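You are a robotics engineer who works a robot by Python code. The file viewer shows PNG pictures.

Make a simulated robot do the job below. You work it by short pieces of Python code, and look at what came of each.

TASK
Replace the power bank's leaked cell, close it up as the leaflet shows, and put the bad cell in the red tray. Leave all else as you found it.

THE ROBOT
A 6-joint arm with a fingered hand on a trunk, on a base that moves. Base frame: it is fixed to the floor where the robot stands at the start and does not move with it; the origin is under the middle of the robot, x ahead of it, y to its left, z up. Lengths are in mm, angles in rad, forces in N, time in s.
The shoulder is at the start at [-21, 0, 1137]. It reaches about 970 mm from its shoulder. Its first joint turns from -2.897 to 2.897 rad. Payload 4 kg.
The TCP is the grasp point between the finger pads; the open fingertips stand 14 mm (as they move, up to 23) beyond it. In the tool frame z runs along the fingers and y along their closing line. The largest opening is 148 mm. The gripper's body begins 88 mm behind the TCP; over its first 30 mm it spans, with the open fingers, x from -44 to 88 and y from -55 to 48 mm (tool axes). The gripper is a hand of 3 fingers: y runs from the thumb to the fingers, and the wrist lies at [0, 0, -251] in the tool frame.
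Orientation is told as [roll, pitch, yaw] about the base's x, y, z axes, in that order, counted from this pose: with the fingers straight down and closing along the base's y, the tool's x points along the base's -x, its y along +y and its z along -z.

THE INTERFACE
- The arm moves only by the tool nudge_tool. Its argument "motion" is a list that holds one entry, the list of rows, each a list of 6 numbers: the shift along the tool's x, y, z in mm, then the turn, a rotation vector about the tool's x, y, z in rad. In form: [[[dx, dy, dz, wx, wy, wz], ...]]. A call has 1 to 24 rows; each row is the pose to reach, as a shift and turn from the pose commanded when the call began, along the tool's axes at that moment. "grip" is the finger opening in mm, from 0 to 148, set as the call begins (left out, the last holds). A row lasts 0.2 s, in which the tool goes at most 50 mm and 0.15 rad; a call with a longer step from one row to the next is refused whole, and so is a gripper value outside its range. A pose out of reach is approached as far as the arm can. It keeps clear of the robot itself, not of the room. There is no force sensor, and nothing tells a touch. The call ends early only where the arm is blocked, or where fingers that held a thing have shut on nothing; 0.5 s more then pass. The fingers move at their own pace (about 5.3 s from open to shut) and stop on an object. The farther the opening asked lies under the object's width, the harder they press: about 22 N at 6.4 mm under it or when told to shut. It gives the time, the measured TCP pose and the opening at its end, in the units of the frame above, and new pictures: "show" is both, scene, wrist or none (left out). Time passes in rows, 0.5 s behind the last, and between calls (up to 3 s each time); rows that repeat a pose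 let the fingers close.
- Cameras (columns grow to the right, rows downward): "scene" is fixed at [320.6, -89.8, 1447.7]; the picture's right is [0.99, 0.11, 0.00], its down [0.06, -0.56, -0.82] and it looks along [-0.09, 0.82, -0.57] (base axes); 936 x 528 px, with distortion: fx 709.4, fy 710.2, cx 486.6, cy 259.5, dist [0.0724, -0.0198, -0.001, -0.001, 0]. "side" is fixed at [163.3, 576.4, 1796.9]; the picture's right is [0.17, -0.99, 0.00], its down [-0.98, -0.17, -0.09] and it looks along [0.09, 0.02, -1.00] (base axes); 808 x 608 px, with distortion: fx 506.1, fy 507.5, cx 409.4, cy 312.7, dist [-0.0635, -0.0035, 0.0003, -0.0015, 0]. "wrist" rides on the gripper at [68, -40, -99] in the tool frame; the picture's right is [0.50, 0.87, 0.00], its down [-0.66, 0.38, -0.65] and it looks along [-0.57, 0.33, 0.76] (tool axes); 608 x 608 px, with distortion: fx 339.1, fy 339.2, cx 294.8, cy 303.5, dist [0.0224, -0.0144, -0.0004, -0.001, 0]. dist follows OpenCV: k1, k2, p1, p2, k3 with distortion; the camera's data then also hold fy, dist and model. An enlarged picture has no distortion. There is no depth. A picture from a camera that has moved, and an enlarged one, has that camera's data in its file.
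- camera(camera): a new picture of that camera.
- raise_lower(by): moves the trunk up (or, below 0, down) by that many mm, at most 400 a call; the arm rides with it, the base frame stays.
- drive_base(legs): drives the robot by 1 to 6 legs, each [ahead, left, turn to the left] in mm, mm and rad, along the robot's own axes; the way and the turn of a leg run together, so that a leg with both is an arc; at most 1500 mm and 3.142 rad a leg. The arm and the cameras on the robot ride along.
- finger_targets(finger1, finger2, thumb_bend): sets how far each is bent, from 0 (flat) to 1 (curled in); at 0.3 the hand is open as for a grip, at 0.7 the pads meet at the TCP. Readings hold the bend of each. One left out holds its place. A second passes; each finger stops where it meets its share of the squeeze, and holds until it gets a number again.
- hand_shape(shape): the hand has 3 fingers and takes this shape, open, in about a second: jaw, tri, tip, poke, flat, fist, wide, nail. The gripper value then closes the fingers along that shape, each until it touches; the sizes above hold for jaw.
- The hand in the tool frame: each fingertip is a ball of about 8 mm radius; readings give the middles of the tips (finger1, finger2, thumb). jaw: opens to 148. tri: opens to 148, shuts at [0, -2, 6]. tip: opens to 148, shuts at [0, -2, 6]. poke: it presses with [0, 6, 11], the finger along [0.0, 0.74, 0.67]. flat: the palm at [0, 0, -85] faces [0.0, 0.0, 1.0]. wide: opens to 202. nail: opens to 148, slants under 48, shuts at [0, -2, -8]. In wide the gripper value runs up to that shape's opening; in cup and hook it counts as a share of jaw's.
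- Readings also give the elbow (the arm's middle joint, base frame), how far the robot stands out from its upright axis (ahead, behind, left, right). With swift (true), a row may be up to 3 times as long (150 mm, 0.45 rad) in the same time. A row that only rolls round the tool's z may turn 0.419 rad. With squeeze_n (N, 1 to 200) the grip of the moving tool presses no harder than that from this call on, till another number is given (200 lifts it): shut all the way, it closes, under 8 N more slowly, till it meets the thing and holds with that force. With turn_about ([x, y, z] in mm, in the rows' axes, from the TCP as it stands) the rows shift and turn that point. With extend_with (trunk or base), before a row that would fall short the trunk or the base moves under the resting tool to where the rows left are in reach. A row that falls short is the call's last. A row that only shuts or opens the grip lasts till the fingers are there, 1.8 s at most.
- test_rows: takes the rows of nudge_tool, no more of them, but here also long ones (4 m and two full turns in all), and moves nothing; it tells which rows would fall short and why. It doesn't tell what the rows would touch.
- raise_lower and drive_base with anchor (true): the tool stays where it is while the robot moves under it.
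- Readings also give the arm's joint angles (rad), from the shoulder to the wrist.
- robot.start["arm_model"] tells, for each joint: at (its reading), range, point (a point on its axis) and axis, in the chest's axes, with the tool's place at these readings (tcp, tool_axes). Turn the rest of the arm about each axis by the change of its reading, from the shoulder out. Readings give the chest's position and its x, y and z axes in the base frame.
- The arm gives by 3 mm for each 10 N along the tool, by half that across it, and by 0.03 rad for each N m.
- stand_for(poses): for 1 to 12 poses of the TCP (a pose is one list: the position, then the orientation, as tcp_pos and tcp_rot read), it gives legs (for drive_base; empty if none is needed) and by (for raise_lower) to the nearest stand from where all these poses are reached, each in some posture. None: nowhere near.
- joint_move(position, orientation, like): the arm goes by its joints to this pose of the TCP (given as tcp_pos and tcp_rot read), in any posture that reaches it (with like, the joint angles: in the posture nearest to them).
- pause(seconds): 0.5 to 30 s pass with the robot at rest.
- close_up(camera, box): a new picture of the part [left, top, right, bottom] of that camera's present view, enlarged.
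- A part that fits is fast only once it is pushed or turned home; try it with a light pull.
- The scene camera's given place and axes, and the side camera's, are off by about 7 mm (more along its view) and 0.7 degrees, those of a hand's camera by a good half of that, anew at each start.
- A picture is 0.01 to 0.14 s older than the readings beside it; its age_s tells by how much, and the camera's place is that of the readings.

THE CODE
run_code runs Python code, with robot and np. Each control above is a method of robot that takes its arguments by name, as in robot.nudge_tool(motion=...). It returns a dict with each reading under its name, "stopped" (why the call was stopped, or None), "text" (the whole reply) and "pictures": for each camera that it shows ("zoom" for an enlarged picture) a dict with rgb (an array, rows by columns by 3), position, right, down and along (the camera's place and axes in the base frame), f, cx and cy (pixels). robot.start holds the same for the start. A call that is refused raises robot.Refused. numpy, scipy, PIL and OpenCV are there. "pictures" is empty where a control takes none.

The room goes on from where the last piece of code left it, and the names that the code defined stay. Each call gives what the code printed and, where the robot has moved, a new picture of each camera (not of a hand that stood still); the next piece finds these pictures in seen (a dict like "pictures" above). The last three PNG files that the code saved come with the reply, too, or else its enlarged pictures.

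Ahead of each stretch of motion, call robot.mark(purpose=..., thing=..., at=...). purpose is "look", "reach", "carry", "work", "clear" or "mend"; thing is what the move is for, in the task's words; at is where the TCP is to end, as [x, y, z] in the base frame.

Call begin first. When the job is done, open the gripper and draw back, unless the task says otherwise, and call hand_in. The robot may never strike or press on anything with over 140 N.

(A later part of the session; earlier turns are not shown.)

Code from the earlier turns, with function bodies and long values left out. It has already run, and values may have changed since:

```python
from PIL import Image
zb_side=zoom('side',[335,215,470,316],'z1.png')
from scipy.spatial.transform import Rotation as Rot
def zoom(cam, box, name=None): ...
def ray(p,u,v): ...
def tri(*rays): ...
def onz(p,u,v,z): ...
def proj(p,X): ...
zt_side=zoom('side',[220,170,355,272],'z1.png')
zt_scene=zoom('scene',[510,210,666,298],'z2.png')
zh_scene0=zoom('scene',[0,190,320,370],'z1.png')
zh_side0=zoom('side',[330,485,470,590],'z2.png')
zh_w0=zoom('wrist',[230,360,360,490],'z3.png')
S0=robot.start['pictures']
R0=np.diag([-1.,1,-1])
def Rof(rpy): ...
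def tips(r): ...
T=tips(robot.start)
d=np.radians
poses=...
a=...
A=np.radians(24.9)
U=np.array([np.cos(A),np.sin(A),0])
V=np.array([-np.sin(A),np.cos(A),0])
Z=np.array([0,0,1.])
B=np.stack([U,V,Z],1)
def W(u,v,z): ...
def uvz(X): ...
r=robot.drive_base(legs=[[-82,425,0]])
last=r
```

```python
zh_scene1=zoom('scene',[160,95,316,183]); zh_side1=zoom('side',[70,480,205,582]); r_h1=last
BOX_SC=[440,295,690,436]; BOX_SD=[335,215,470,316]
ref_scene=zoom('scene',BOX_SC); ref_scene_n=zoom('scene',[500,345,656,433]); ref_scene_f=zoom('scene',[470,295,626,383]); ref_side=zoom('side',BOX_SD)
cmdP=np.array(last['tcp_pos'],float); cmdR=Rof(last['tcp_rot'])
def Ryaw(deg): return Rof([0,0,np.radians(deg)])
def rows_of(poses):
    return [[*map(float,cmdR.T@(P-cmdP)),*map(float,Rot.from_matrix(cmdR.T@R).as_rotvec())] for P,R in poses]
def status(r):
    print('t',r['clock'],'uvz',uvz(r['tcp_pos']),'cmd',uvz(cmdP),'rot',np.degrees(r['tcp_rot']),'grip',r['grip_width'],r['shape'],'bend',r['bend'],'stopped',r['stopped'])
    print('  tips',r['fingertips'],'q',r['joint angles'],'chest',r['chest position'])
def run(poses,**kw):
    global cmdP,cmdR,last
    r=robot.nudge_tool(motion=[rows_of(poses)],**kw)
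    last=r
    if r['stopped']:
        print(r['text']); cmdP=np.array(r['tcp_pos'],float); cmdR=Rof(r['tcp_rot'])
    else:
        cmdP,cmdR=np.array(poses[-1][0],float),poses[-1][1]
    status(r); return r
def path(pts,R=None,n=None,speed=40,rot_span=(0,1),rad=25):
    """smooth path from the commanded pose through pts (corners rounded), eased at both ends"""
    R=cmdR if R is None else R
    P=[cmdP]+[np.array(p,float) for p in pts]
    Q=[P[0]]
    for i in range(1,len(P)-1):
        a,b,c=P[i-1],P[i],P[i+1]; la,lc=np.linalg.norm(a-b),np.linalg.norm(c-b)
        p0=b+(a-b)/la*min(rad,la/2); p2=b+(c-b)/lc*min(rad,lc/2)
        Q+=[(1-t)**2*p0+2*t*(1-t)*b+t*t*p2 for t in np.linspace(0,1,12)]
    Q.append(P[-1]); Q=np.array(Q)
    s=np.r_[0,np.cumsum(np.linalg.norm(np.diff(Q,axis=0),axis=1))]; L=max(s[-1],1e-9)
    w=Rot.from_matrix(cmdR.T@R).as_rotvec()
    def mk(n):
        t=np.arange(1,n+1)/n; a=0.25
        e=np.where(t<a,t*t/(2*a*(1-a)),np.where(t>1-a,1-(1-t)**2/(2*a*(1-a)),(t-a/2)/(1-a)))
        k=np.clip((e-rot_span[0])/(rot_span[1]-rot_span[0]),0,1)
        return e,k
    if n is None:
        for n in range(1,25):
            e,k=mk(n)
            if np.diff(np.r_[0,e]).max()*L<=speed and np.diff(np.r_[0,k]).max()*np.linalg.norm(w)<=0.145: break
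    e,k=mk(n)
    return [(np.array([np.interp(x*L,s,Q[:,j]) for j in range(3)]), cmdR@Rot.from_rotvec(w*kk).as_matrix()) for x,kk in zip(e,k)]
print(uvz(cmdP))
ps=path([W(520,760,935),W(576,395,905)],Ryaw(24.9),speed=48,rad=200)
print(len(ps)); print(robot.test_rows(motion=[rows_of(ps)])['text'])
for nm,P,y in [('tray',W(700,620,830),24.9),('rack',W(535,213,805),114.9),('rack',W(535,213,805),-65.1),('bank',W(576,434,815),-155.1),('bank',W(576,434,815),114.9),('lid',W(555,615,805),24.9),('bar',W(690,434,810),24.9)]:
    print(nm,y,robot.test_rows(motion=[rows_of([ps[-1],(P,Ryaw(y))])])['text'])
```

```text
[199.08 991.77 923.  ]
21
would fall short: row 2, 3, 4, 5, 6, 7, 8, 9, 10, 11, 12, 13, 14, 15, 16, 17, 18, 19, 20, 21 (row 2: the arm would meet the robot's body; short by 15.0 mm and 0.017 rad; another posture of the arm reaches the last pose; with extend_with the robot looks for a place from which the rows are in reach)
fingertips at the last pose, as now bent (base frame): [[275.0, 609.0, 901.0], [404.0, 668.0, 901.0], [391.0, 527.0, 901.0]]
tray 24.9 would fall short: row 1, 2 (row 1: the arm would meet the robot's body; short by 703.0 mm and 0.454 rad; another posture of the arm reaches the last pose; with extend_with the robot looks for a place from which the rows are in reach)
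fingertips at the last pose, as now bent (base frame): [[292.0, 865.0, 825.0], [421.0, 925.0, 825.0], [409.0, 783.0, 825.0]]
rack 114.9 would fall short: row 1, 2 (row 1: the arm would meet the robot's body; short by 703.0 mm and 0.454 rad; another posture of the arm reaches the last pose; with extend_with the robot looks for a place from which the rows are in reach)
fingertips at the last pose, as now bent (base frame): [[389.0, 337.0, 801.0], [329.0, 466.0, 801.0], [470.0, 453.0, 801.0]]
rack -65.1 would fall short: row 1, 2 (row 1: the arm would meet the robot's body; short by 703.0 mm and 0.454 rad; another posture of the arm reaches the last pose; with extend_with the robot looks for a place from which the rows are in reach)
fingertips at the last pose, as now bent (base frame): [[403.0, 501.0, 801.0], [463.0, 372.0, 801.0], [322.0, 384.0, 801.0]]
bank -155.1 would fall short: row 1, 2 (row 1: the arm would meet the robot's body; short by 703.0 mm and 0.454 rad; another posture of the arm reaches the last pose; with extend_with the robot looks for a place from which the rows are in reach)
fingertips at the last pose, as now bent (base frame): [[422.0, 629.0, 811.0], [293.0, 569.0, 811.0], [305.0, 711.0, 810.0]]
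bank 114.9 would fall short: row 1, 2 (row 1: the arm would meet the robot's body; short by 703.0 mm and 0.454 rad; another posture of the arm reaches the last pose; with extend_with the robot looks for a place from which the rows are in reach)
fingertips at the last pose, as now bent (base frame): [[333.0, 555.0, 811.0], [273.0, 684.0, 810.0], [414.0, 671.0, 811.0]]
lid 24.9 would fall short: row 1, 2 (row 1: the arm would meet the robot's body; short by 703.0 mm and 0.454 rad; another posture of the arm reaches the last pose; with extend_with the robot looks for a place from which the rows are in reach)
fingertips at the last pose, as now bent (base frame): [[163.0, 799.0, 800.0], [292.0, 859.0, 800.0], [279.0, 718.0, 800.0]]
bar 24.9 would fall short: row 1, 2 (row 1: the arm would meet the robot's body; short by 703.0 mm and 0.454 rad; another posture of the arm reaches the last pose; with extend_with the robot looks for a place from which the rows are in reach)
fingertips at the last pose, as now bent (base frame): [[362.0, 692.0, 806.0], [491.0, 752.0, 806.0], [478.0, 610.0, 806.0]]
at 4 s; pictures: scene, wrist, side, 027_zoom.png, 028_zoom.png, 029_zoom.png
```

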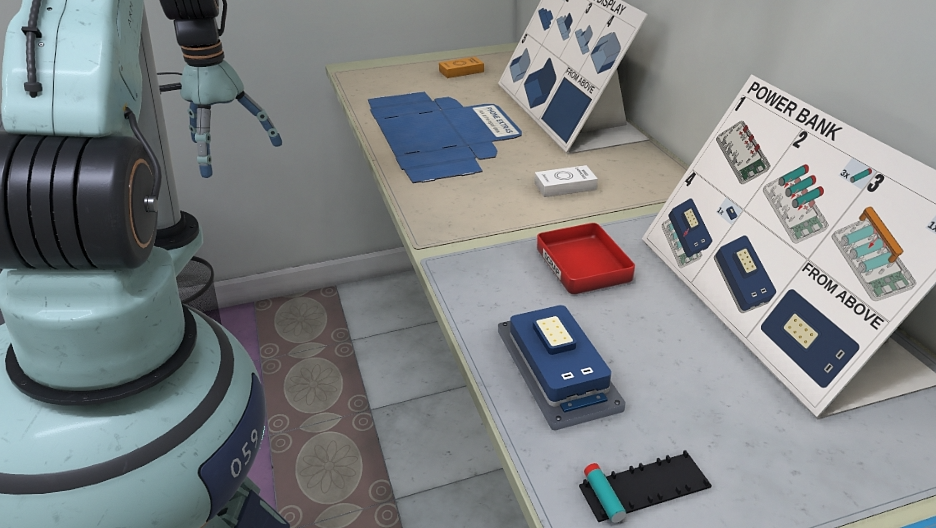

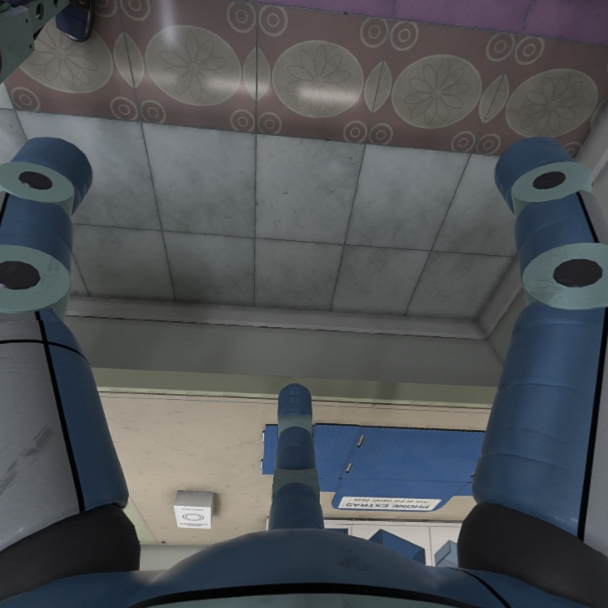

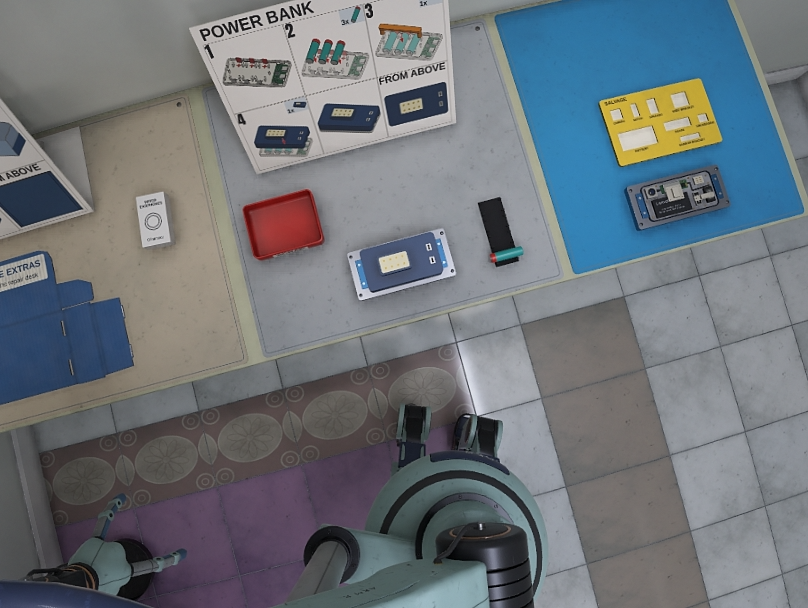

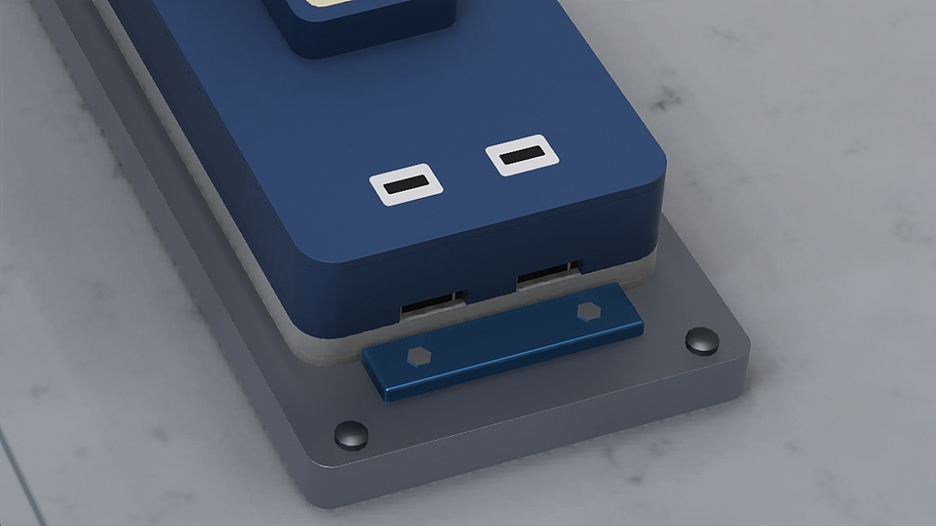

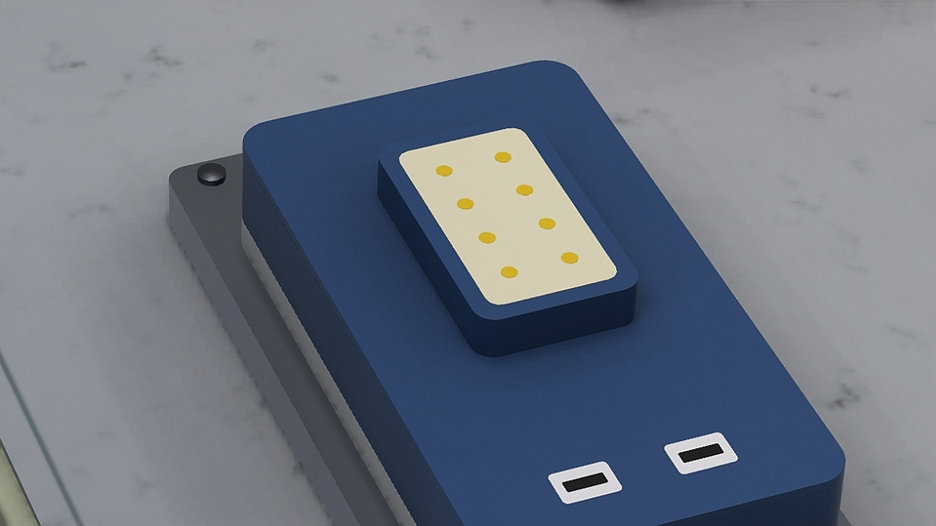

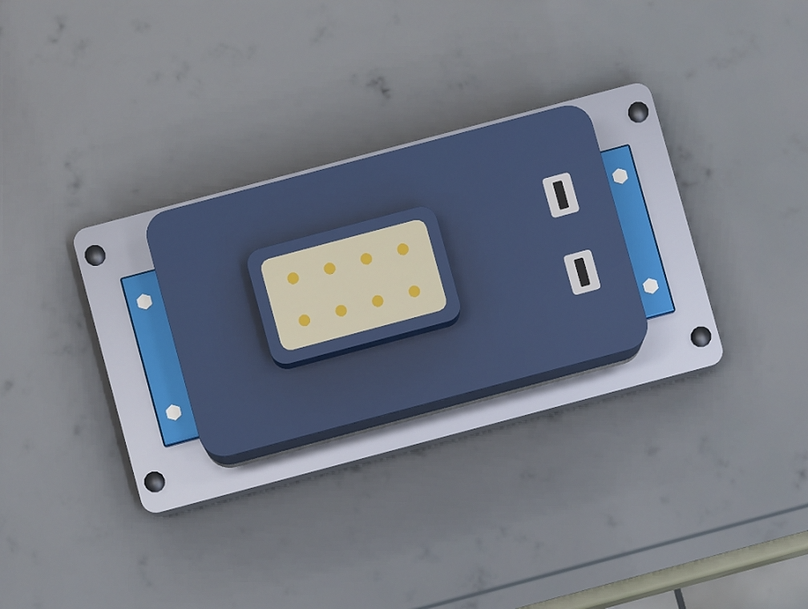

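```python
def test(poses):
    return robot.test_rows(motion=[rows_of(poses)])['text'].split('\nfingertips')[0]
for nm,dP,dy in [('x+',[60,0,0],0),('x-',[-60,0,0],0),('y+',[0,60,0],0),('y-',[0,-60,0],0),('z+',[0,0,60],0),('z-',[0,0,-60],0),('yaw+',[0,0,0],20),('yaw-',[0,0,0],-20)]:
    print(nm,test([(cmdP+np.array(dP),Ryaw(dy))]))
print(test([(P,cmdR) for P,R in ps]))
```

```text
x+ would fall short: row 1 (row 1: the arm would meet the robot's body; short by 58.0 mm and 0.0 rad; no clear posture reaches the last pose from here; it does with the base 100.0 mm ahead and 0.0 to the left; it does with the tool turned by [-0.262, 0.0, 0.0] rad about the base axes; with extend_with the robot looks for a place from which the rows are in reach)
x- every row is in reach
y+ would fall short: row 1 (row 1: the arm would meet the robot's body; short by 50.0 mm and 0.0 rad; the last pose is in reach with the trunk moved by -250.0 mm; with extend_with the robot looks for a place from which the rows are in reach)
y- would fall short: row 1 (row 1: the arm would meet the robot's body; short by 58.0 mm and 0.0 rad; no clear posture reaches the last pose from here; it does with the base 100.0 mm ahead and 0.0 to the left; it does with the tool turned by [-0.262, 0.0, 0.0] rad about the base axes; with extend_with the robot looks for a place from which the rows are in reach)
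z+ would fall short: row 1 (row 1: the arm would meet the robot's body; short by 58.0 mm and 0.0 rad; no clear posture reaches the last pose from here; it does with the base 100.0 mm ahead and 0.0 to the left; it does with the tool turned by [-0.192, 0.192, 0.0] rad about the base axes; with extend_with the robot looks for a place from which the rows are in reach)
z- would fall short: row 1 (row 1: the arm would meet the robot's body; short by 37.0 mm and 0.0 rad; no clear posture reaches the last pose from here; it does with the base 100.0 mm ahead and 0.0 to the left; it does with the tool turned by [-0.262, 0.0, 0.0] rad about the base axes; with extend_with the robot looks for a place from which the rows are in reach)
yaw+ every row is in reach
yaw- every row is in reach
would fall short: row 2, 3, 4, 5, 6, 7, 8, 9, 10, 11, 12, 13, 14, 15, 16, 17, 18, 19, 20, 21 (row 2: the arm would meet the robot's body; short by 15.0 mm and 0.0 rad; another posture of the arm reaches the last pose; with extend_with the robot looks for a place from which the rows are in reach)
at 4 s; pictures: scene, wrist, side
```

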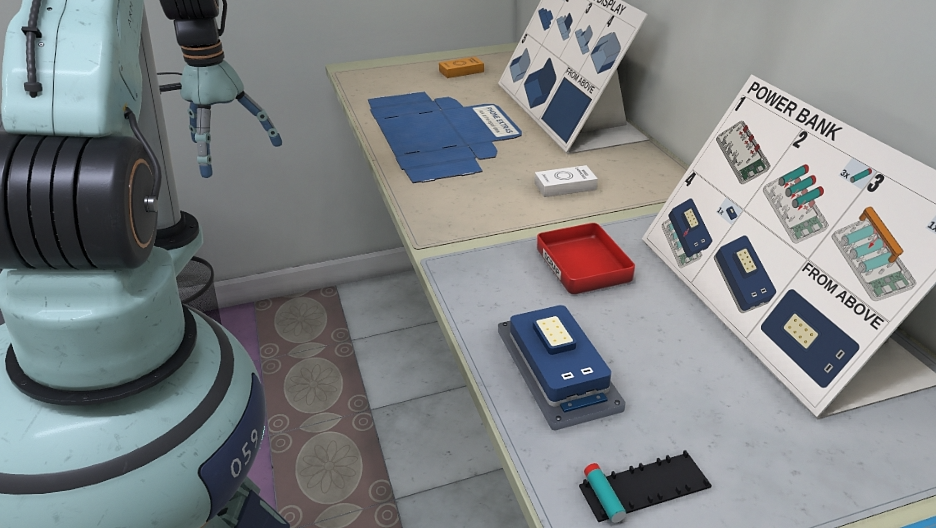

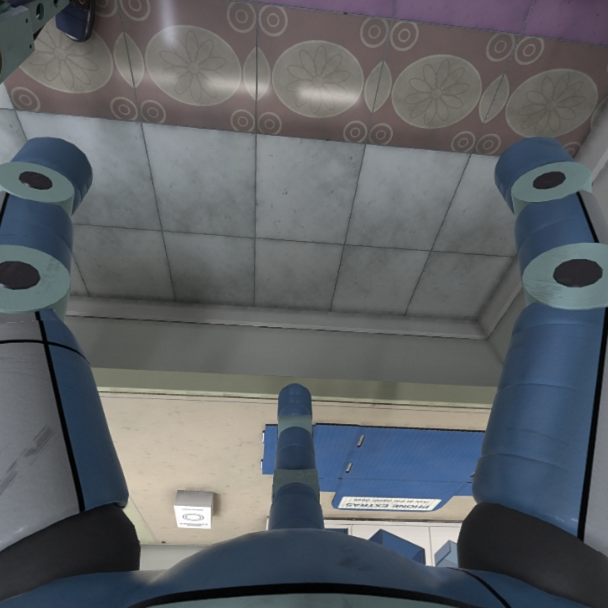

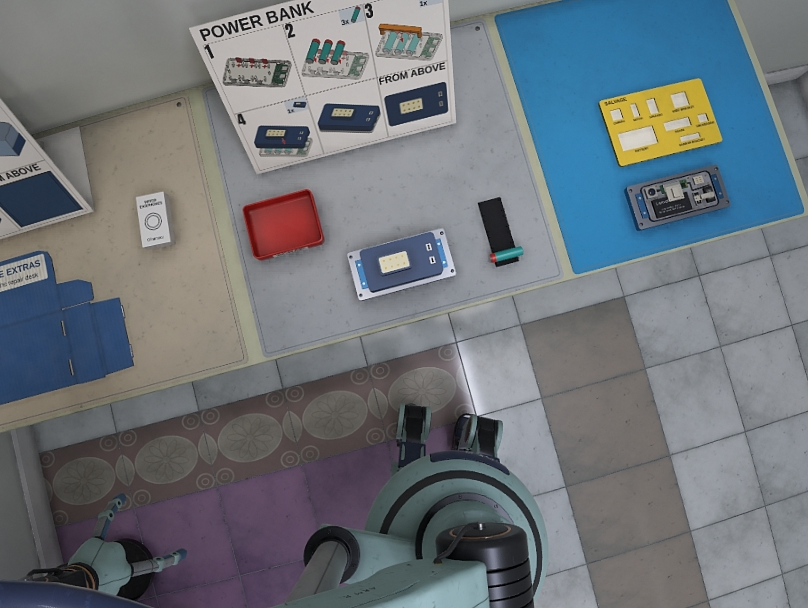

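```python
print(tri(ray(seen['side'],330,549),ray(seen['scene'],172,232)))
a=zoom('side',[230,420,570,608],'z1.png')
b=zoom('scene',[0,0,400,320],'z2.png')
Image.fromarray(S0['side']['rgb'][380:,500:]).resize((924,684),Image.LANCZOS).save('z3.png')
```

```text
(array([-169.16,  651.  ,  946.64]), [2.7886726254207646, 2.7886726254205745])
at 4 s; pictures: z1.png, z2.png, z3.png
```

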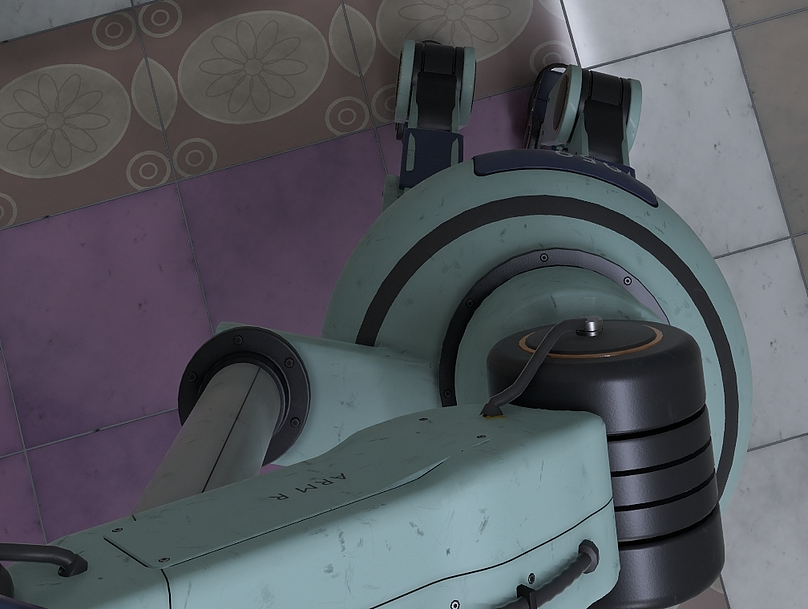

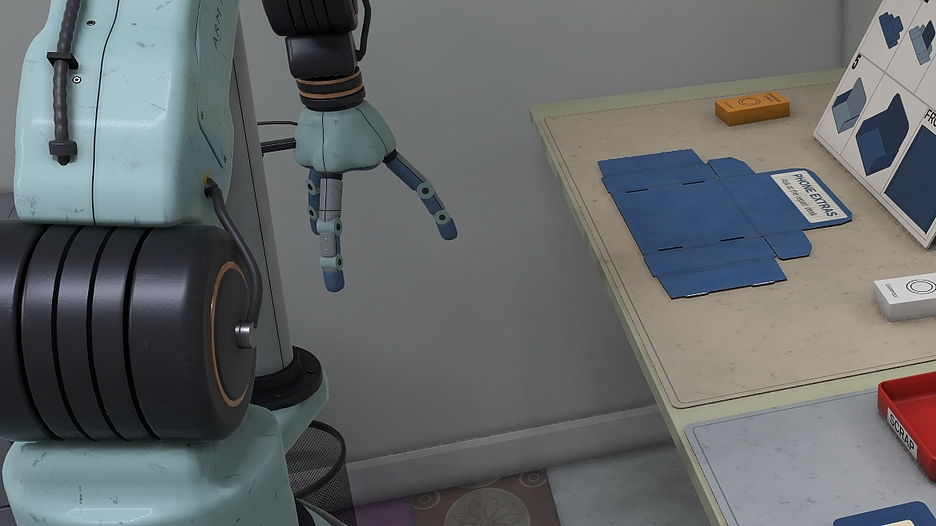

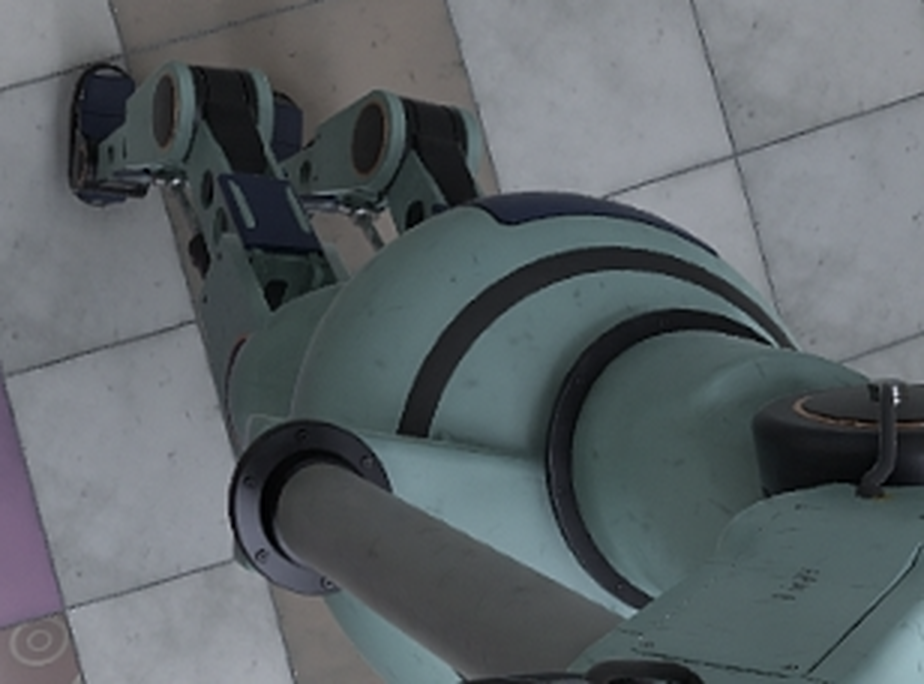

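```python
def plane(p,a_,b_):
    o,d1=ray(p,*a_);_,d2=ray(p,*b_);n=np.cross(d1,d2);return o,n/np.linalg.norm(n)
n1=plane(a,(205,385),(132,513))[1]; n2=plane(a,(281,415),(260,470))[1]; n3=plane(b,(293,350),(240,0))[1]
n4=plane(S0['side'],(500+345/3,380+465/3),(500+620/3,380+620/3))[1]; n5=plane(S0['side'],(500+290/3,380+547/3),(500+455/3,380+678/3))[1]
_,s,vt=np.linalg.svd(np.array([n1,n2,n3,n4,n5]));print(s,vt[-1])
M=robot.start['arm_model']
def fk(q,r=None):
    r=r or last
    Tm=np.eye(4); pts=[]
    for i in range(7):
        ax=np.array(M['axis'][i]);p=np.array(M['point'][i])
        pts.append((Tm@np.r_[p,1])[:3])
        Ri=Rot.from_rotvec(ax*(q[i]-M['at'][i])).as_matrix();Ti=np.eye(4);Ti[:3,:3]=Ri;Ti[:3,3]=p-Ri@p;Tm=Tm@Ti
    C=np.array(r['chest axes']).T;c=np.array(r['chest position'])
    return c+C@(Tm@np.r_[M['tcp'],1])[:3], C@Tm[:3,:3]@np.array(M['tool_axes']).T, np.array(pts)@C.T+c
from scipy.optimize import least_squares
def ik(P,R,q0):
    idx=[0,1,3,4,5,6]
    def f(x):
        q=np.zeros(7);q[idx]=x;p,r_,_=fk(q);return np.r_[p-P,300*Rot.from_matrix(r_.T@R).as_rotvec()]
    s=least_squares(f,np.array(q0)[idx]);q=np.zeros(7);q[idx]=s.x;return q,np.abs(s.fun).max()
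q0=np.array(last['joint angles'])
print(fk(q0))
for nm,dq in [('q1+',[.1,0,0,0,0,0,0]),('q1-',[-.1,0,0,0,0,0,0]),('q1--',[-.6,0,0,0,0,0,0]),('q2-',[0,-.1,0,0,0,0,0]),('q2+',[0,.1,0,0,0,0,0]),('q4-',[0,0,0,-.1,0,0,0]),('q4+',[0,0,0,.1,0,0,0])]:
    P,R,_=fk(q0+dq); P0,R_0,_=fk(q0)
    print(nm,test([(cmdP+P-P0,Rot.from_matrix(R@R_0.T@cmdR).as_matrix())]))
```

```text
[1.65 1.51 0.02] [0.1  0.   0.99]
(array([-237.77,  982.83,  924.98]), array([[-1.  ,  0.01,  0.  ],
       [ 0.01,  1.  ,  0.  ],
       [-0.  ,  0.  , -1.  ]]), array([[-121.57,  429.23,  971.61],
       [-101.42,  429.03, 1137.89],
       [-111.72,  507.31, 1217.85],
       [-145.3 ,  715.54, 1377.91],
       [-177.05,  818.35, 1332.23],
       [-237.79,  982.79, 1175.7 ],
       [-237.82,  982.83, 1105.7 ]]))
q1+ would fall short: row 1 (row 1: the arm would meet the robot's body; short by 54.0 mm and 0.105 rad; another posture of the arm reaches the last pose; with extend_with the robot looks for a place from which the rows are in reach)
q1- every row is in reach
q1-- would fall short: row 1 (row 1: the arm would meet the robot's body; short by 325.0 mm and 0.576 rad; another posture of the arm reaches the last pose; with extend_with the robot looks for a place from which the rows are in reach)
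q2- would fall short: row 1 (row 1: the arm would meet the robot's body; short by 59.0 mm and 0.105 rad; no clear posture reaches the last pose from here; it does with the base 100.0 mm ahead and 0.0 to the left; it does with the tool turned by [-0.192, -0.175, -0.017] rad about the base axes; with extend_with the robot looks for a place from which the rows are in reach)
q2+ every row is in reach
q4- every row is in reach
q4+ every row is in reach
at 4 s; pictures: scene, wrist, side
```

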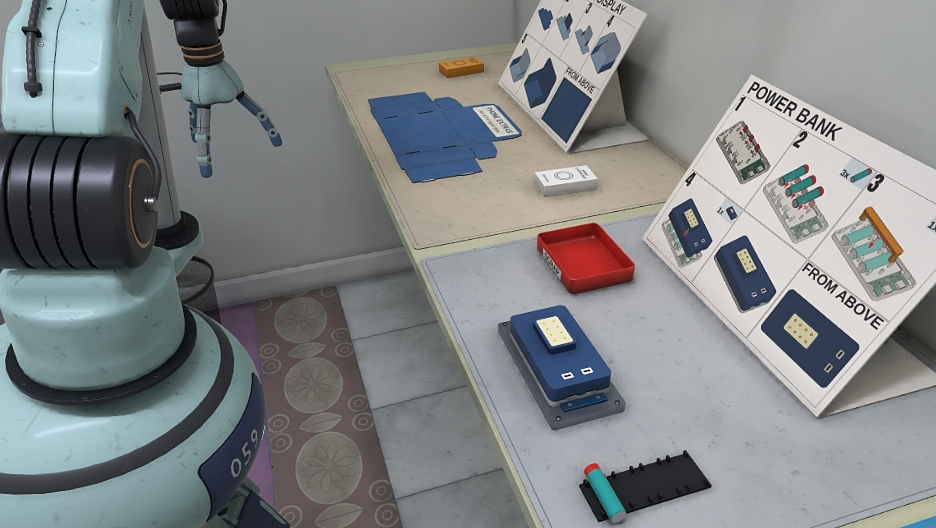

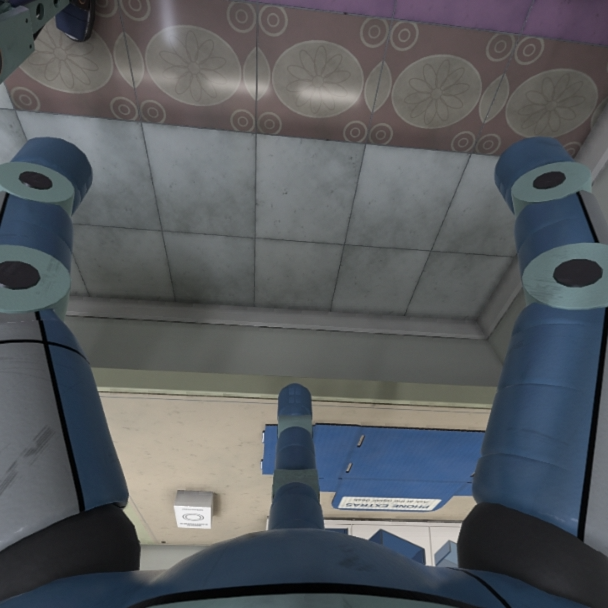

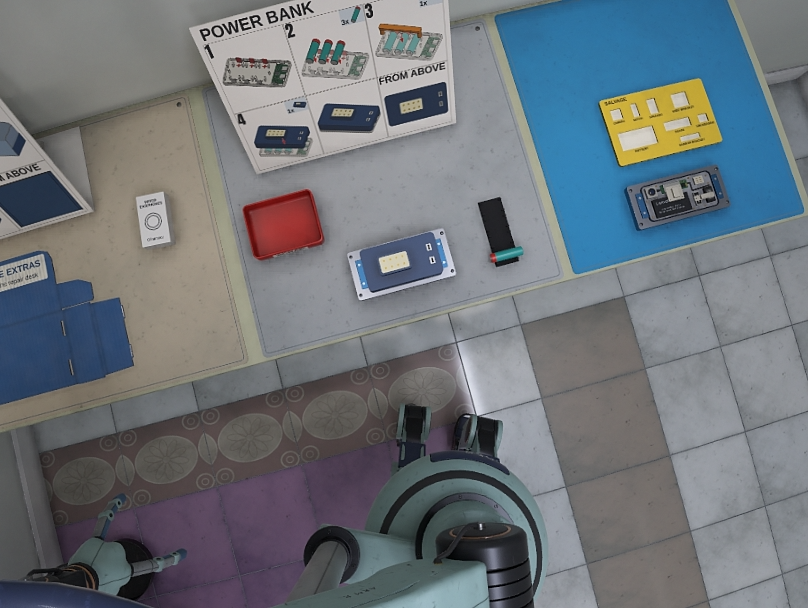

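```python
P0,R_0,_=fk(q0); offP=cmdP-P0
def jposes(qs,n=4):
    out=[];qa=q0
    for qb in qs:
        qb=np.array(qb,float)
        for t in np.arange(1,n+1)/n:
            P,R,_=fk(qa+(qb-qa)*t);out.append((P+offP,Rot.from_matrix(R).as_matrix()))
        qa=qb
    return out
qT,e=ik(W(576,395,905),Ryaw(24.9),[-.4,.6,0,1.8,0,.6,-1.5]);print(qT,e)
# how far back is clear, and how near the post the arm may return
for back in (-2.0,-2.1,-2.2,-2.3):
    qa=q0.copy();qa[0]=-2.5;qb=q0.copy();qb[0]=back
    print(back,test(jposes([qa,qb],10))[:170])
for q2,q4,q6 in [(0.0,1.5,1.6),(0,1.0,2.0),(-0.3,1.5,1.9),(-0.3,1.0,1.9),(-0.2,0.5,1.0),(-0.8,1.5,1.9),(-0.9,2.2,1.8)]:
    qa=q0.copy();qa[0]=-2.3
    qb=[-2.4,q2,0,q4,0,q6,0.36];qc=[-1.0,q2,0,q4,0,q6,0]
    print(q2,q4,q6,fk(qb)[2][[3,5]].round(),test(jposes([qa,qb,qc,qT],6))[:200])
```

```text
[-0.37  0.53  0.    1.87 -0.08  0.63 -1.58] 7.612481547864391e-14
-2.0 every row is in reach
-2.1 every row is in reach
-2.2 every row is in reach
-2.3 every row is in reach
0.0 1.5 1.6 [[ -84.  454. 1513.]
 [-326.  687. 1605.]] would fall short: row 13, 14, 15, 16, 17, 18, 19, 20, 21, 22, 23, 24 (row 13: the arm would meet the robot's body; short by 65.0 mm and 0.122 rad; another posture of the arm reaches the last pose; wit
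0 1.0 2.0 [[ -84.  454. 1513.]
 [-255.  638. 1754.]] would fall short: row 11, 12, 13, 14, 15, 16, 17, 18, 19, 20, 21, 22, 23, 24 (row 11: the arm would meet the robot's body; short by 39.0 mm and 0.017 rad; another posture of the arm reaches the last p
-0.3 1.5 1.9 [[  -3.  378. 1498.]
 [-208.  587. 1684.]] would fall short: row 11, 12, 13, 14, 15, 16, 17, 18, 19, 20, 21, 22, 23, 24 (row 11: the arm would meet the robot's body; short by 27.0 mm and 0.0 rad; another posture of the arm reaches the last pos
-0.3 1.0 1.9 [[  -3.  378. 1498.]
 [-109.  509. 1801.]] would fall short: row 10, 11, 12, 13, 14, 15, 16, 17, 18, 19, 20, 21, 22, 23, 24 (row 10: the arm would meet the robot's body; short by 65.0 mm and 0.052 rad; another posture of the arm reaches the la
-0.2 0.5 1.0 [[ -29.  403. 1506.]
 [ -36.  448. 1851.]] would fall short: row 10, 11, 12, 13, 14, 15, 16, 17, 18, 19, 20, 21, 22, 23, 24 (row 10: the arm would meet the robot's body; short by 166.0 mm and 0.262 rad; another posture of the arm reaches the l
-0.8 1.5 1.9 [[ 110.  264. 1402.]
 [   3.  395. 1706.]] would fall short: row 10, 11, 12, 13, 14, 15, 16, 17, 18, 19, 20, 21, 22, 23, 24 (row 10: the arm would meet the robot's body; short by 122.0 mm and 0.087 rad; another posture of the arm reaches the l
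-0.9 2.2 1.8 [[ 126.  245. 1375.]
 [ -93.  465. 1531.]] would fall short: row 11, 12, 13, 14, 15, 16, 17, 18, 19, 20, 21, 22, 23, 24 (row 11: the arm would meet the robot's body; short by 32.0 mm and 0.017 rad; another posture of the arm reaches the last p
at 4 s; pictures: scene, wrist, side
```

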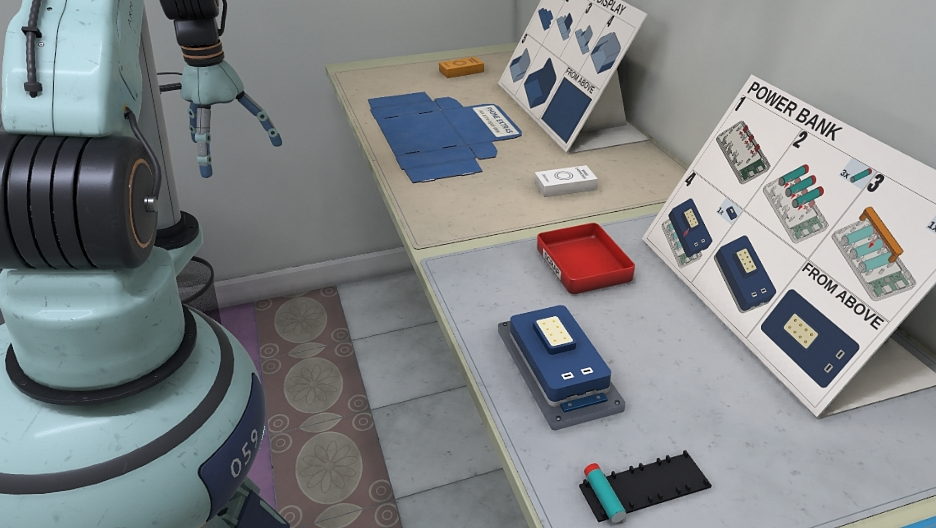

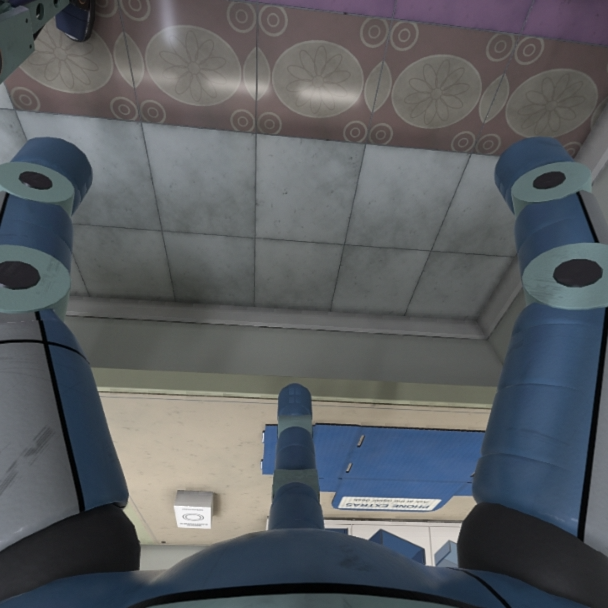

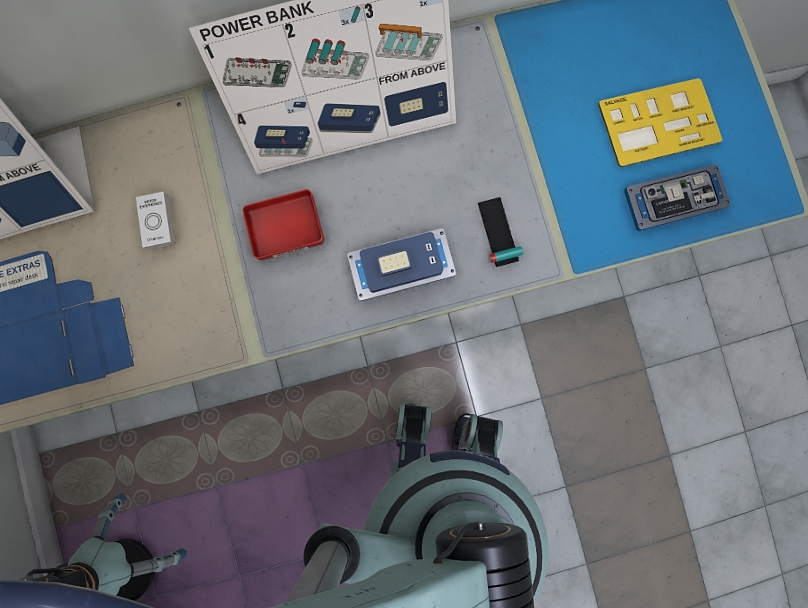

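```python
robot.mark(purpose='reach',thing='power bank',at=[-237,983,923])
r=robot.drive_base(legs=[[0,0,-0.75]],anchor=True); last=r
print(r['text'])
cmdP=np.array(last['tcp_pos'],float); cmdR=Rof(last['tcp_rot'])
q0=np.array(last['joint angles']);P0,R_0,_=fk(q0); offP=cmdP-P0; print(offP)
for q1 in (-1.9,-2.0,-2.05,-2.1,-2.15,-2.2,-2.25,-2.3,-2.35,-2.4,-2.8,-2.84,-2.86,-2.88):
    qa=q0.copy();qa[0]=q1
    print(q1,test(jposes([qa],8))[:150])
```

```text
clock: 10.8
tcp_pos: [-239.6, 982.5, 924.0]
tcp_rot: [0.001, -0.001, -0.004]
grip_width: 148.0
shape: jaw
bend: [0.3, 0.3, 0.3]
fingertips: [[70.4, 40.7, 6.6], [-70.3, 40.4, 6.0], [0.3, -81.8, 6.2]]
joint angles: [-2.587, 0.848, 0.0, 1.588, -0.089, 0.81, 0.333]
elbow: [-153.4, 718.1, 1386.0]
trunk travel left (down, up): [-285.0, 32.0]
robot x, y, heading: [-79.3, 431.1, -0.749]
stands out: [260.0, 585.0, 415.0, 260.0]
chest position: [-116.6, 464.4, 1141.5]
chest axes: [[0.7261, -0.677, -0.1202], [0.6819, 0.7314, 0.0], [0.0879, -0.082, 0.9927]]
[ 1.02 -0.21 -1.19]
-1.9 would fall short: row 6, 7, 8 (row 6: the arm would meet the robot's body; short by 22.0 mm and 0.035 rad; no clear posture reaches the last pose from
-2.0 would fall short: row 7, 8 (row 7: the arm would meet the robot's body; short by 21.0 mm and 0.035 rad; no clear posture reaches the last pose from he
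-2.05 would fall short: row 8 (row 8: the arm would meet the robot's body; short by 36.0 mm and 0.07 rad; no clear posture reaches the last pose from here; 
-2.1 would fall short: row 8 (row 8: the arm would meet the robot's body; short by 8.0 mm and 0.017 rad; the last pose is in reach with the trunk moved by 
-2.15 every row is in reach
-2.2 every row is in reach
-2.25 every row is in reach
-2.3 every row is in reach
-2.35 every row is in reach
-2.4 every row is in reach
-2.8 every row is in reach
-2.84 every row is in reach
-2.86 every row is in reach
-2.88 would fall short: row 8 (row 8: joint 1 at its end (1 is at the shoulder); short by 9.0 mm and 0.017 rad; no clear posture reaches the last pose from
at 11 s; pictures: scene, wrist, side
```

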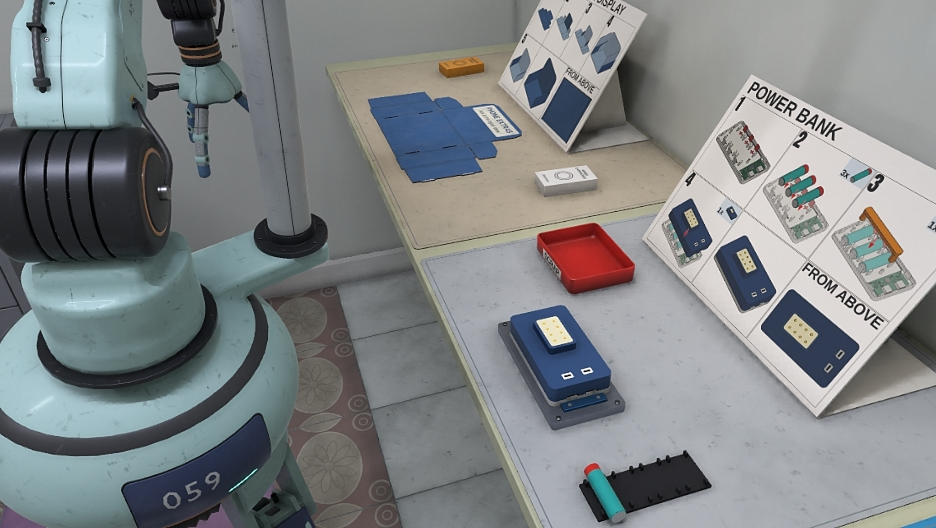

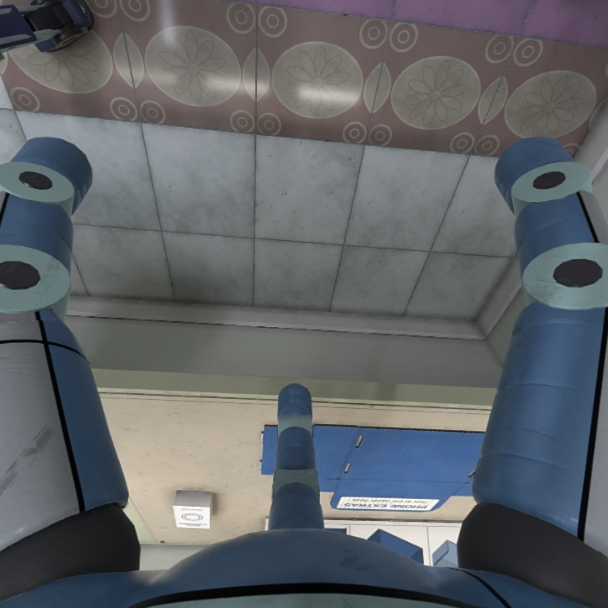

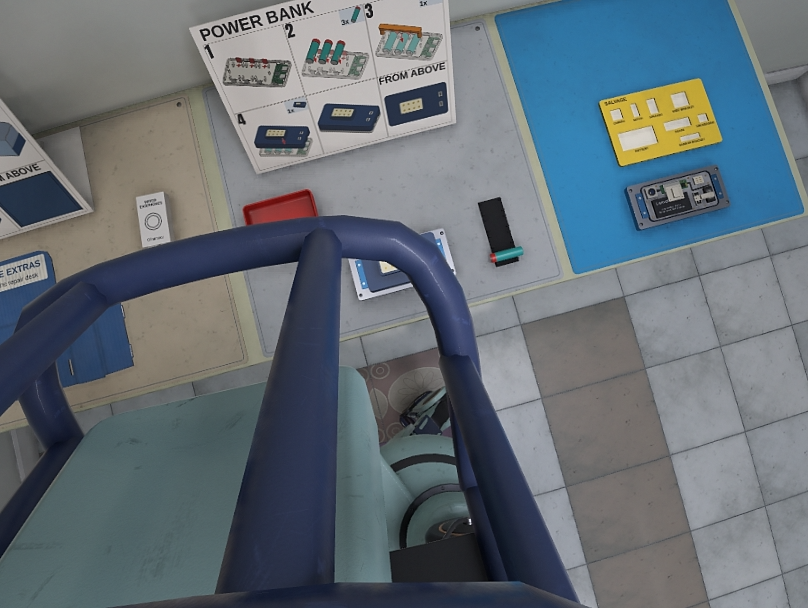

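```python
def fake(u,v,h):
    Rz=Rot.from_euler('z',h).as_matrix(); c=W(u,v,0)+Rz@np.array([-52,0,1141.])
    return {'chest axes':(Rz@np.array(robot.start['chest axes']).T).T,'chest position':c}
real=last
places=[('rack',(535,213,803),-65.1),('rackup',(535,213,870),-65.1),('bank',(576,434,815),-155.1),('lidgr',(576,395,825),24.9),('tray',(700,605,810),-155.1),('trayup',(700,605,870),-155.1),('lidL',(550,585,803),24.9),('lidB',(705,385,803),24.9),('barB',(680,434,810),-65.1)]
for u,v,h in [(40,480,-2.30),(60,450,-2.25),(80,420,-2.2),(60,520,-2.36),(100,360,-2.08)]:
    last=fake(u,v,h);print(u,v,h)
    for nm,p,y in places:
        q,e=ik(W(*p),Ryaw(y),[-2.5,.8,0,1.6,0,.8,-np.radians(y)-1.3]);print('   ',nm,q,round(e,1))
last=real
print(uvz([*last['robot x, y, heading'][:2],0]))
```

```text
40 480 -2.3
    rack [-2.19  1.03  0.    1.61 -0.18  0.59 -0.39] 0.0
    rackup [-2.2   0.9   0.    1.63 -0.15  0.69 -0.41] 0.0
    bank [-2.62  0.99  0.    1.74 -0.12  0.53  1.56] 0.0
    lidgr [-2.54  0.97  0.    1.72 -0.13  0.55 -1.65] 0.0
    tray [-2.91  1.28  0.    1.09 -0.04  0.88  1.77] 0.0
    trayup [-2.91  1.18  0.    1.12 -0.03  0.96  1.77] 0.0
    lidL [-2.92  1.    0.    1.81 -0.06  0.46 -1.33] 0.0
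    lidB [-2.56  1.29  0.    1.07 -0.08  0.89 -1.69] 0.0
    barB [-2.64  1.2   0.    1.26 -0.08  0.79 -0.04] 0.0
60 450 -2.25
    rack [-2.17  0.97  0.    1.73 -0.21  0.51 -0.33] 0.0
    rackup [-2.18  0.84  0.    1.76 -0.17  0.62 -0.36] 0.0
    bank [-2.62  0.95  0.    1.82 -0.13  0.47  1.63] 0.0
    lidgr [-2.54  0.93  0.    1.81 -0.14  0.5  -1.58] 0.0
    tray [-2.91  1.24  0.    1.18 -0.04  0.84  1.82] 0.0
    trayup [-2.91  1.14  0.    1.2  -0.03  0.92  1.82] 0.0
    lidL [-2.94  0.98  0.    1.85 -0.06  0.43 -1.26] 0.0
    lidB [-2.55  1.22  0.    1.21 -0.09  0.81 -1.63] 0.0
    barB [-2.63  1.15  0.    1.37 -0.09  0.73  0.02] 0.0
80 420 -2.2
    rack [-2.15  0.93  0.    1.85 -0.24  0.44 -0.26] 0.0
    rackup [-2.16  0.78  0.    1.88 -0.19  0.56 -0.31] 0.0
    bank [-2.63  0.93  0.    1.9  -0.14  0.43  1.7 ] 0.0
    lidgr [-2.55  0.9   0.    1.9  -0.16  0.45 -1.51] 0.0
    tray [-2.91  1.22  0.    1.24 -0.04  0.8   1.88] 0.0
    trayup [-2.91  1.11  0.    1.27 -0.04  0.88  1.87] 0.0
    lidL [-2.96  0.97  0.    1.89 -0.06  0.4  -1.19] 0.0
    lidB [-2.55  1.17  0.    1.33 -0.1   0.74 -1.58] 0.0
    barB [-2.63  1.11  0.    1.47 -0.09  0.67  0.07] 0.0
60 520 -2.36
    rack [-2.17  1.03  0.    1.59 -0.18  0.59 -0.47] 0.0
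    rackup [-2.18  0.9   0.    1.62 -0.15  0.7  -0.49] 0.0
    bank [-2.6   0.96  0.    1.79 -0.13  0.49  1.49] 0.0
    lidgr [-2.52  0.95  0.    1.77 -0.14  0.53 -1.72] 0.0
    tray [-2.91  1.21  0.    1.25 -0.04  0.8   1.72] 0.0
    trayup [-2.92  1.11  0.    1.27 -0.03  0.88  1.72] 0.0
    lidL [-2.91  0.96  0.    1.9  -0.07  0.39 -1.39] 0.0
    lidB [-2.56  1.25  0.    1.15 -0.09  0.84 -1.74] 0.0
    barB [-2.63  1.16  0.    1.34 -0.09  0.75 -0.1 ] 0.0
100 360 -2.08
    rack [-2.13  0.88  0.    2.   -0.3   0.35 -0.1 ] 0.0
    rackup [-2.14  0.72  0.    2.02 -0.22  0.48 -0.17] 0.0
    bank [-2.63  0.91  0.    1.95 -0.15  0.39  1.83] 0.0
    lidgr [-2.55  0.87  0.    1.97 -0.17  0.41 -1.37] 0.0
    tray [-2.89  1.22  0.    1.24 -0.04  0.81  1.98] 0.0
    trayup [-2.89  1.11  0.    1.26 -0.04  0.89  1.97] 0.0
    lidL [-2.97  0.97  0.    1.87 -0.05  0.41 -1.07] 0.0
    lidB [-2.52  1.13  0.    1.43 -0.11  0.68 -1.47] 0.0
    barB [-2.61  1.08  0.    1.54 -0.1   0.63  0.18] 0.0
[109.58 424.41   0.  ]
at 11 s; pictures: none, as the robot has not moved
```

```python
x,y,h=last['robot x, y, heading']
dxy=Rot.from_euler('z',-h).apply(W(55,480,0)-np.array([x,y,0]))
print(dxy)
robot.mark(purpose='reach',thing='power bank cover',at=W(623,400,924).tolist())
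r=robot.drive_base(legs=[[float(dxy[0]),float(dxy[1]),0],[0,0,float(-2.31-h)]]); last=r
print(r['text'])
cmdP=np.array(last['tcp_pos'],float); cmdR=Rof(last['tcp_rot']); status(last)
```

```text
[-72.08 -29.55   0.  ]
clock: 15.5
tcp_pos: [393.4, 641.9, 923.4]
tcp_rot: [0.001, 0.0, -1.532]
grip_width: 148.0
shape: jaw
bend: [0.3, 0.3, 0.3]
fingertips: [[70.4, 40.7, 6.6], [-70.3, 40.4, 6.0], [0.3, -81.8, 6.2]]
joint angles: [-2.585, 0.848, 0.0, 1.588, -0.087, 0.81, 0.332]
elbow: [135.4, 547.2, 1385.0]
trunk travel left (down, up): [-285.0, 32.0]
robot x, y, heading: [-151.7, 458.1, -2.279]
stands out: [260.0, 585.0, 416.0, 260.0]
chest position: [-118.8, 496.1, 1140.0]
chest axes: [[-0.646, -0.7538, -0.1203], [0.7594, -0.6507, -0.0003], [-0.0781, -0.0916, 0.9927]]
t 15.5 uvz [627.09 416.6  923.4 ] cmd [627.09 416.6  923.4 ] rot [  0.06   0.   -87.78] grip 148.0 jaw bend [0.3, 0.3, 0.3] stopped None
  tips [[70.4, 40.7, 6.6], [-70.3, 40.4, 6.0], [0.3, -81.8, 6.2]] q [-2.585, 0.848, 0.0, 1.588, -0.087, 0.81, 0.332] chest [-118.8, 496.1, 1140.0]
at 15 s; pictures: scene, wrist, side
```

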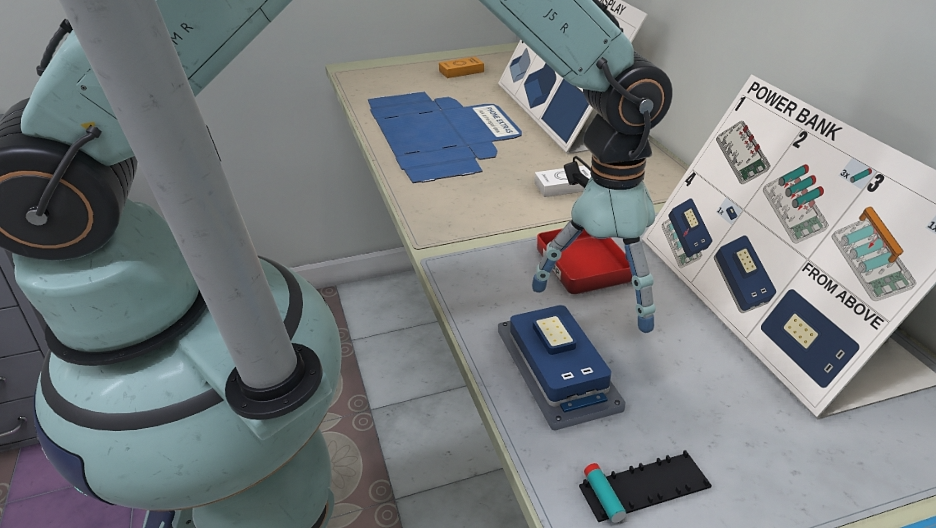

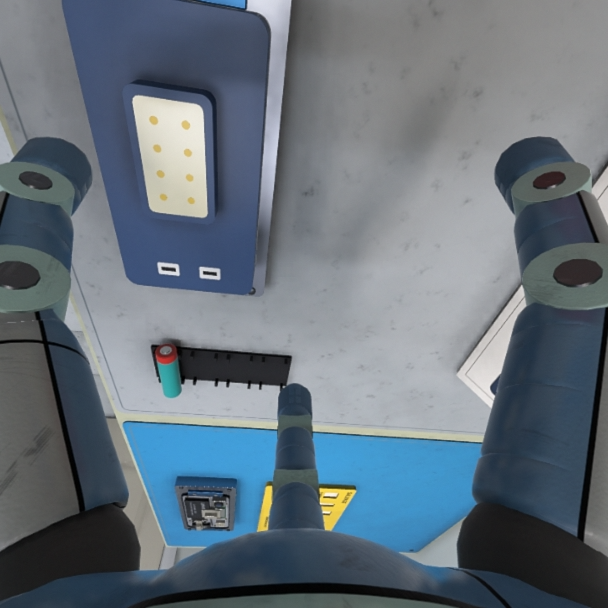

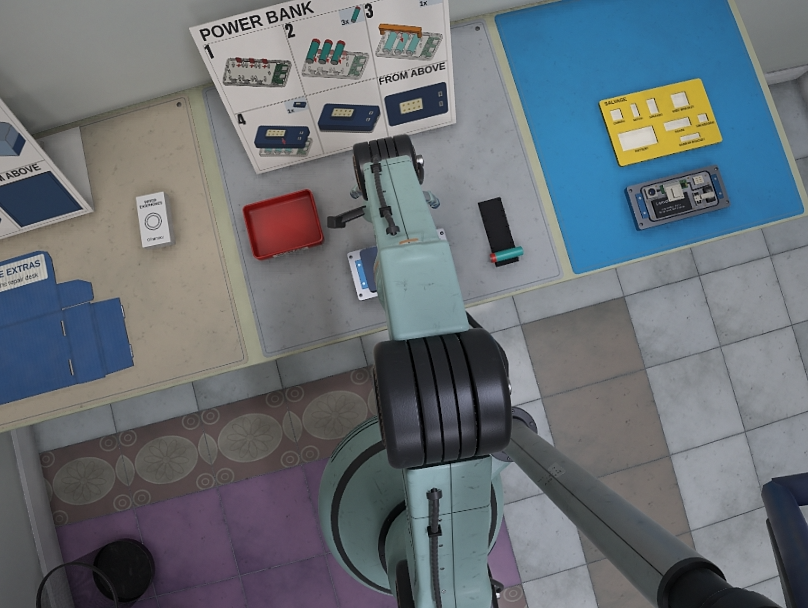

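```python
SH={}
def shot(name,cam,box=None,save=None):
    r=robot.close_up(camera=cam,box=box) if box else robot.camera(camera=cam)
    p=dict(r['pictures']['zoom' if box else cam]); p['cam']=cam; p['r']={k:v for k,v in last.items() if k!='pictures'}; p['key']=last['clock']; SH[name]=p
    if save: Image.fromarray(p['rgb']).save(save)
    return p
shot('w1','wrist');shot('w1a','wrist',[80,80,310,310],'z1.png');shot('w1b','wrist',[140,290,320,470],'z2.png');shot('s1','scene',[500,225,700,338],'z3.png');shot('d1','side',[320,130,455,232])
print(test([(W(535,213,870),Ryaw(-65.1)),(W(535,213,800),Ryaw(-65.1))]))
print(ik(W(535,213,800),Ryaw(-65.1),last['joint angles']))
```

```text
every row is in reach
(array([-2.16,  1.01,  0.  ,  1.66, -0.19,  0.55, -0.39]), np.float64(1.7053025658242404e-13))
at 15 s; pictures: scene, wrist, side, z1.png, z2.png, z3.png
```

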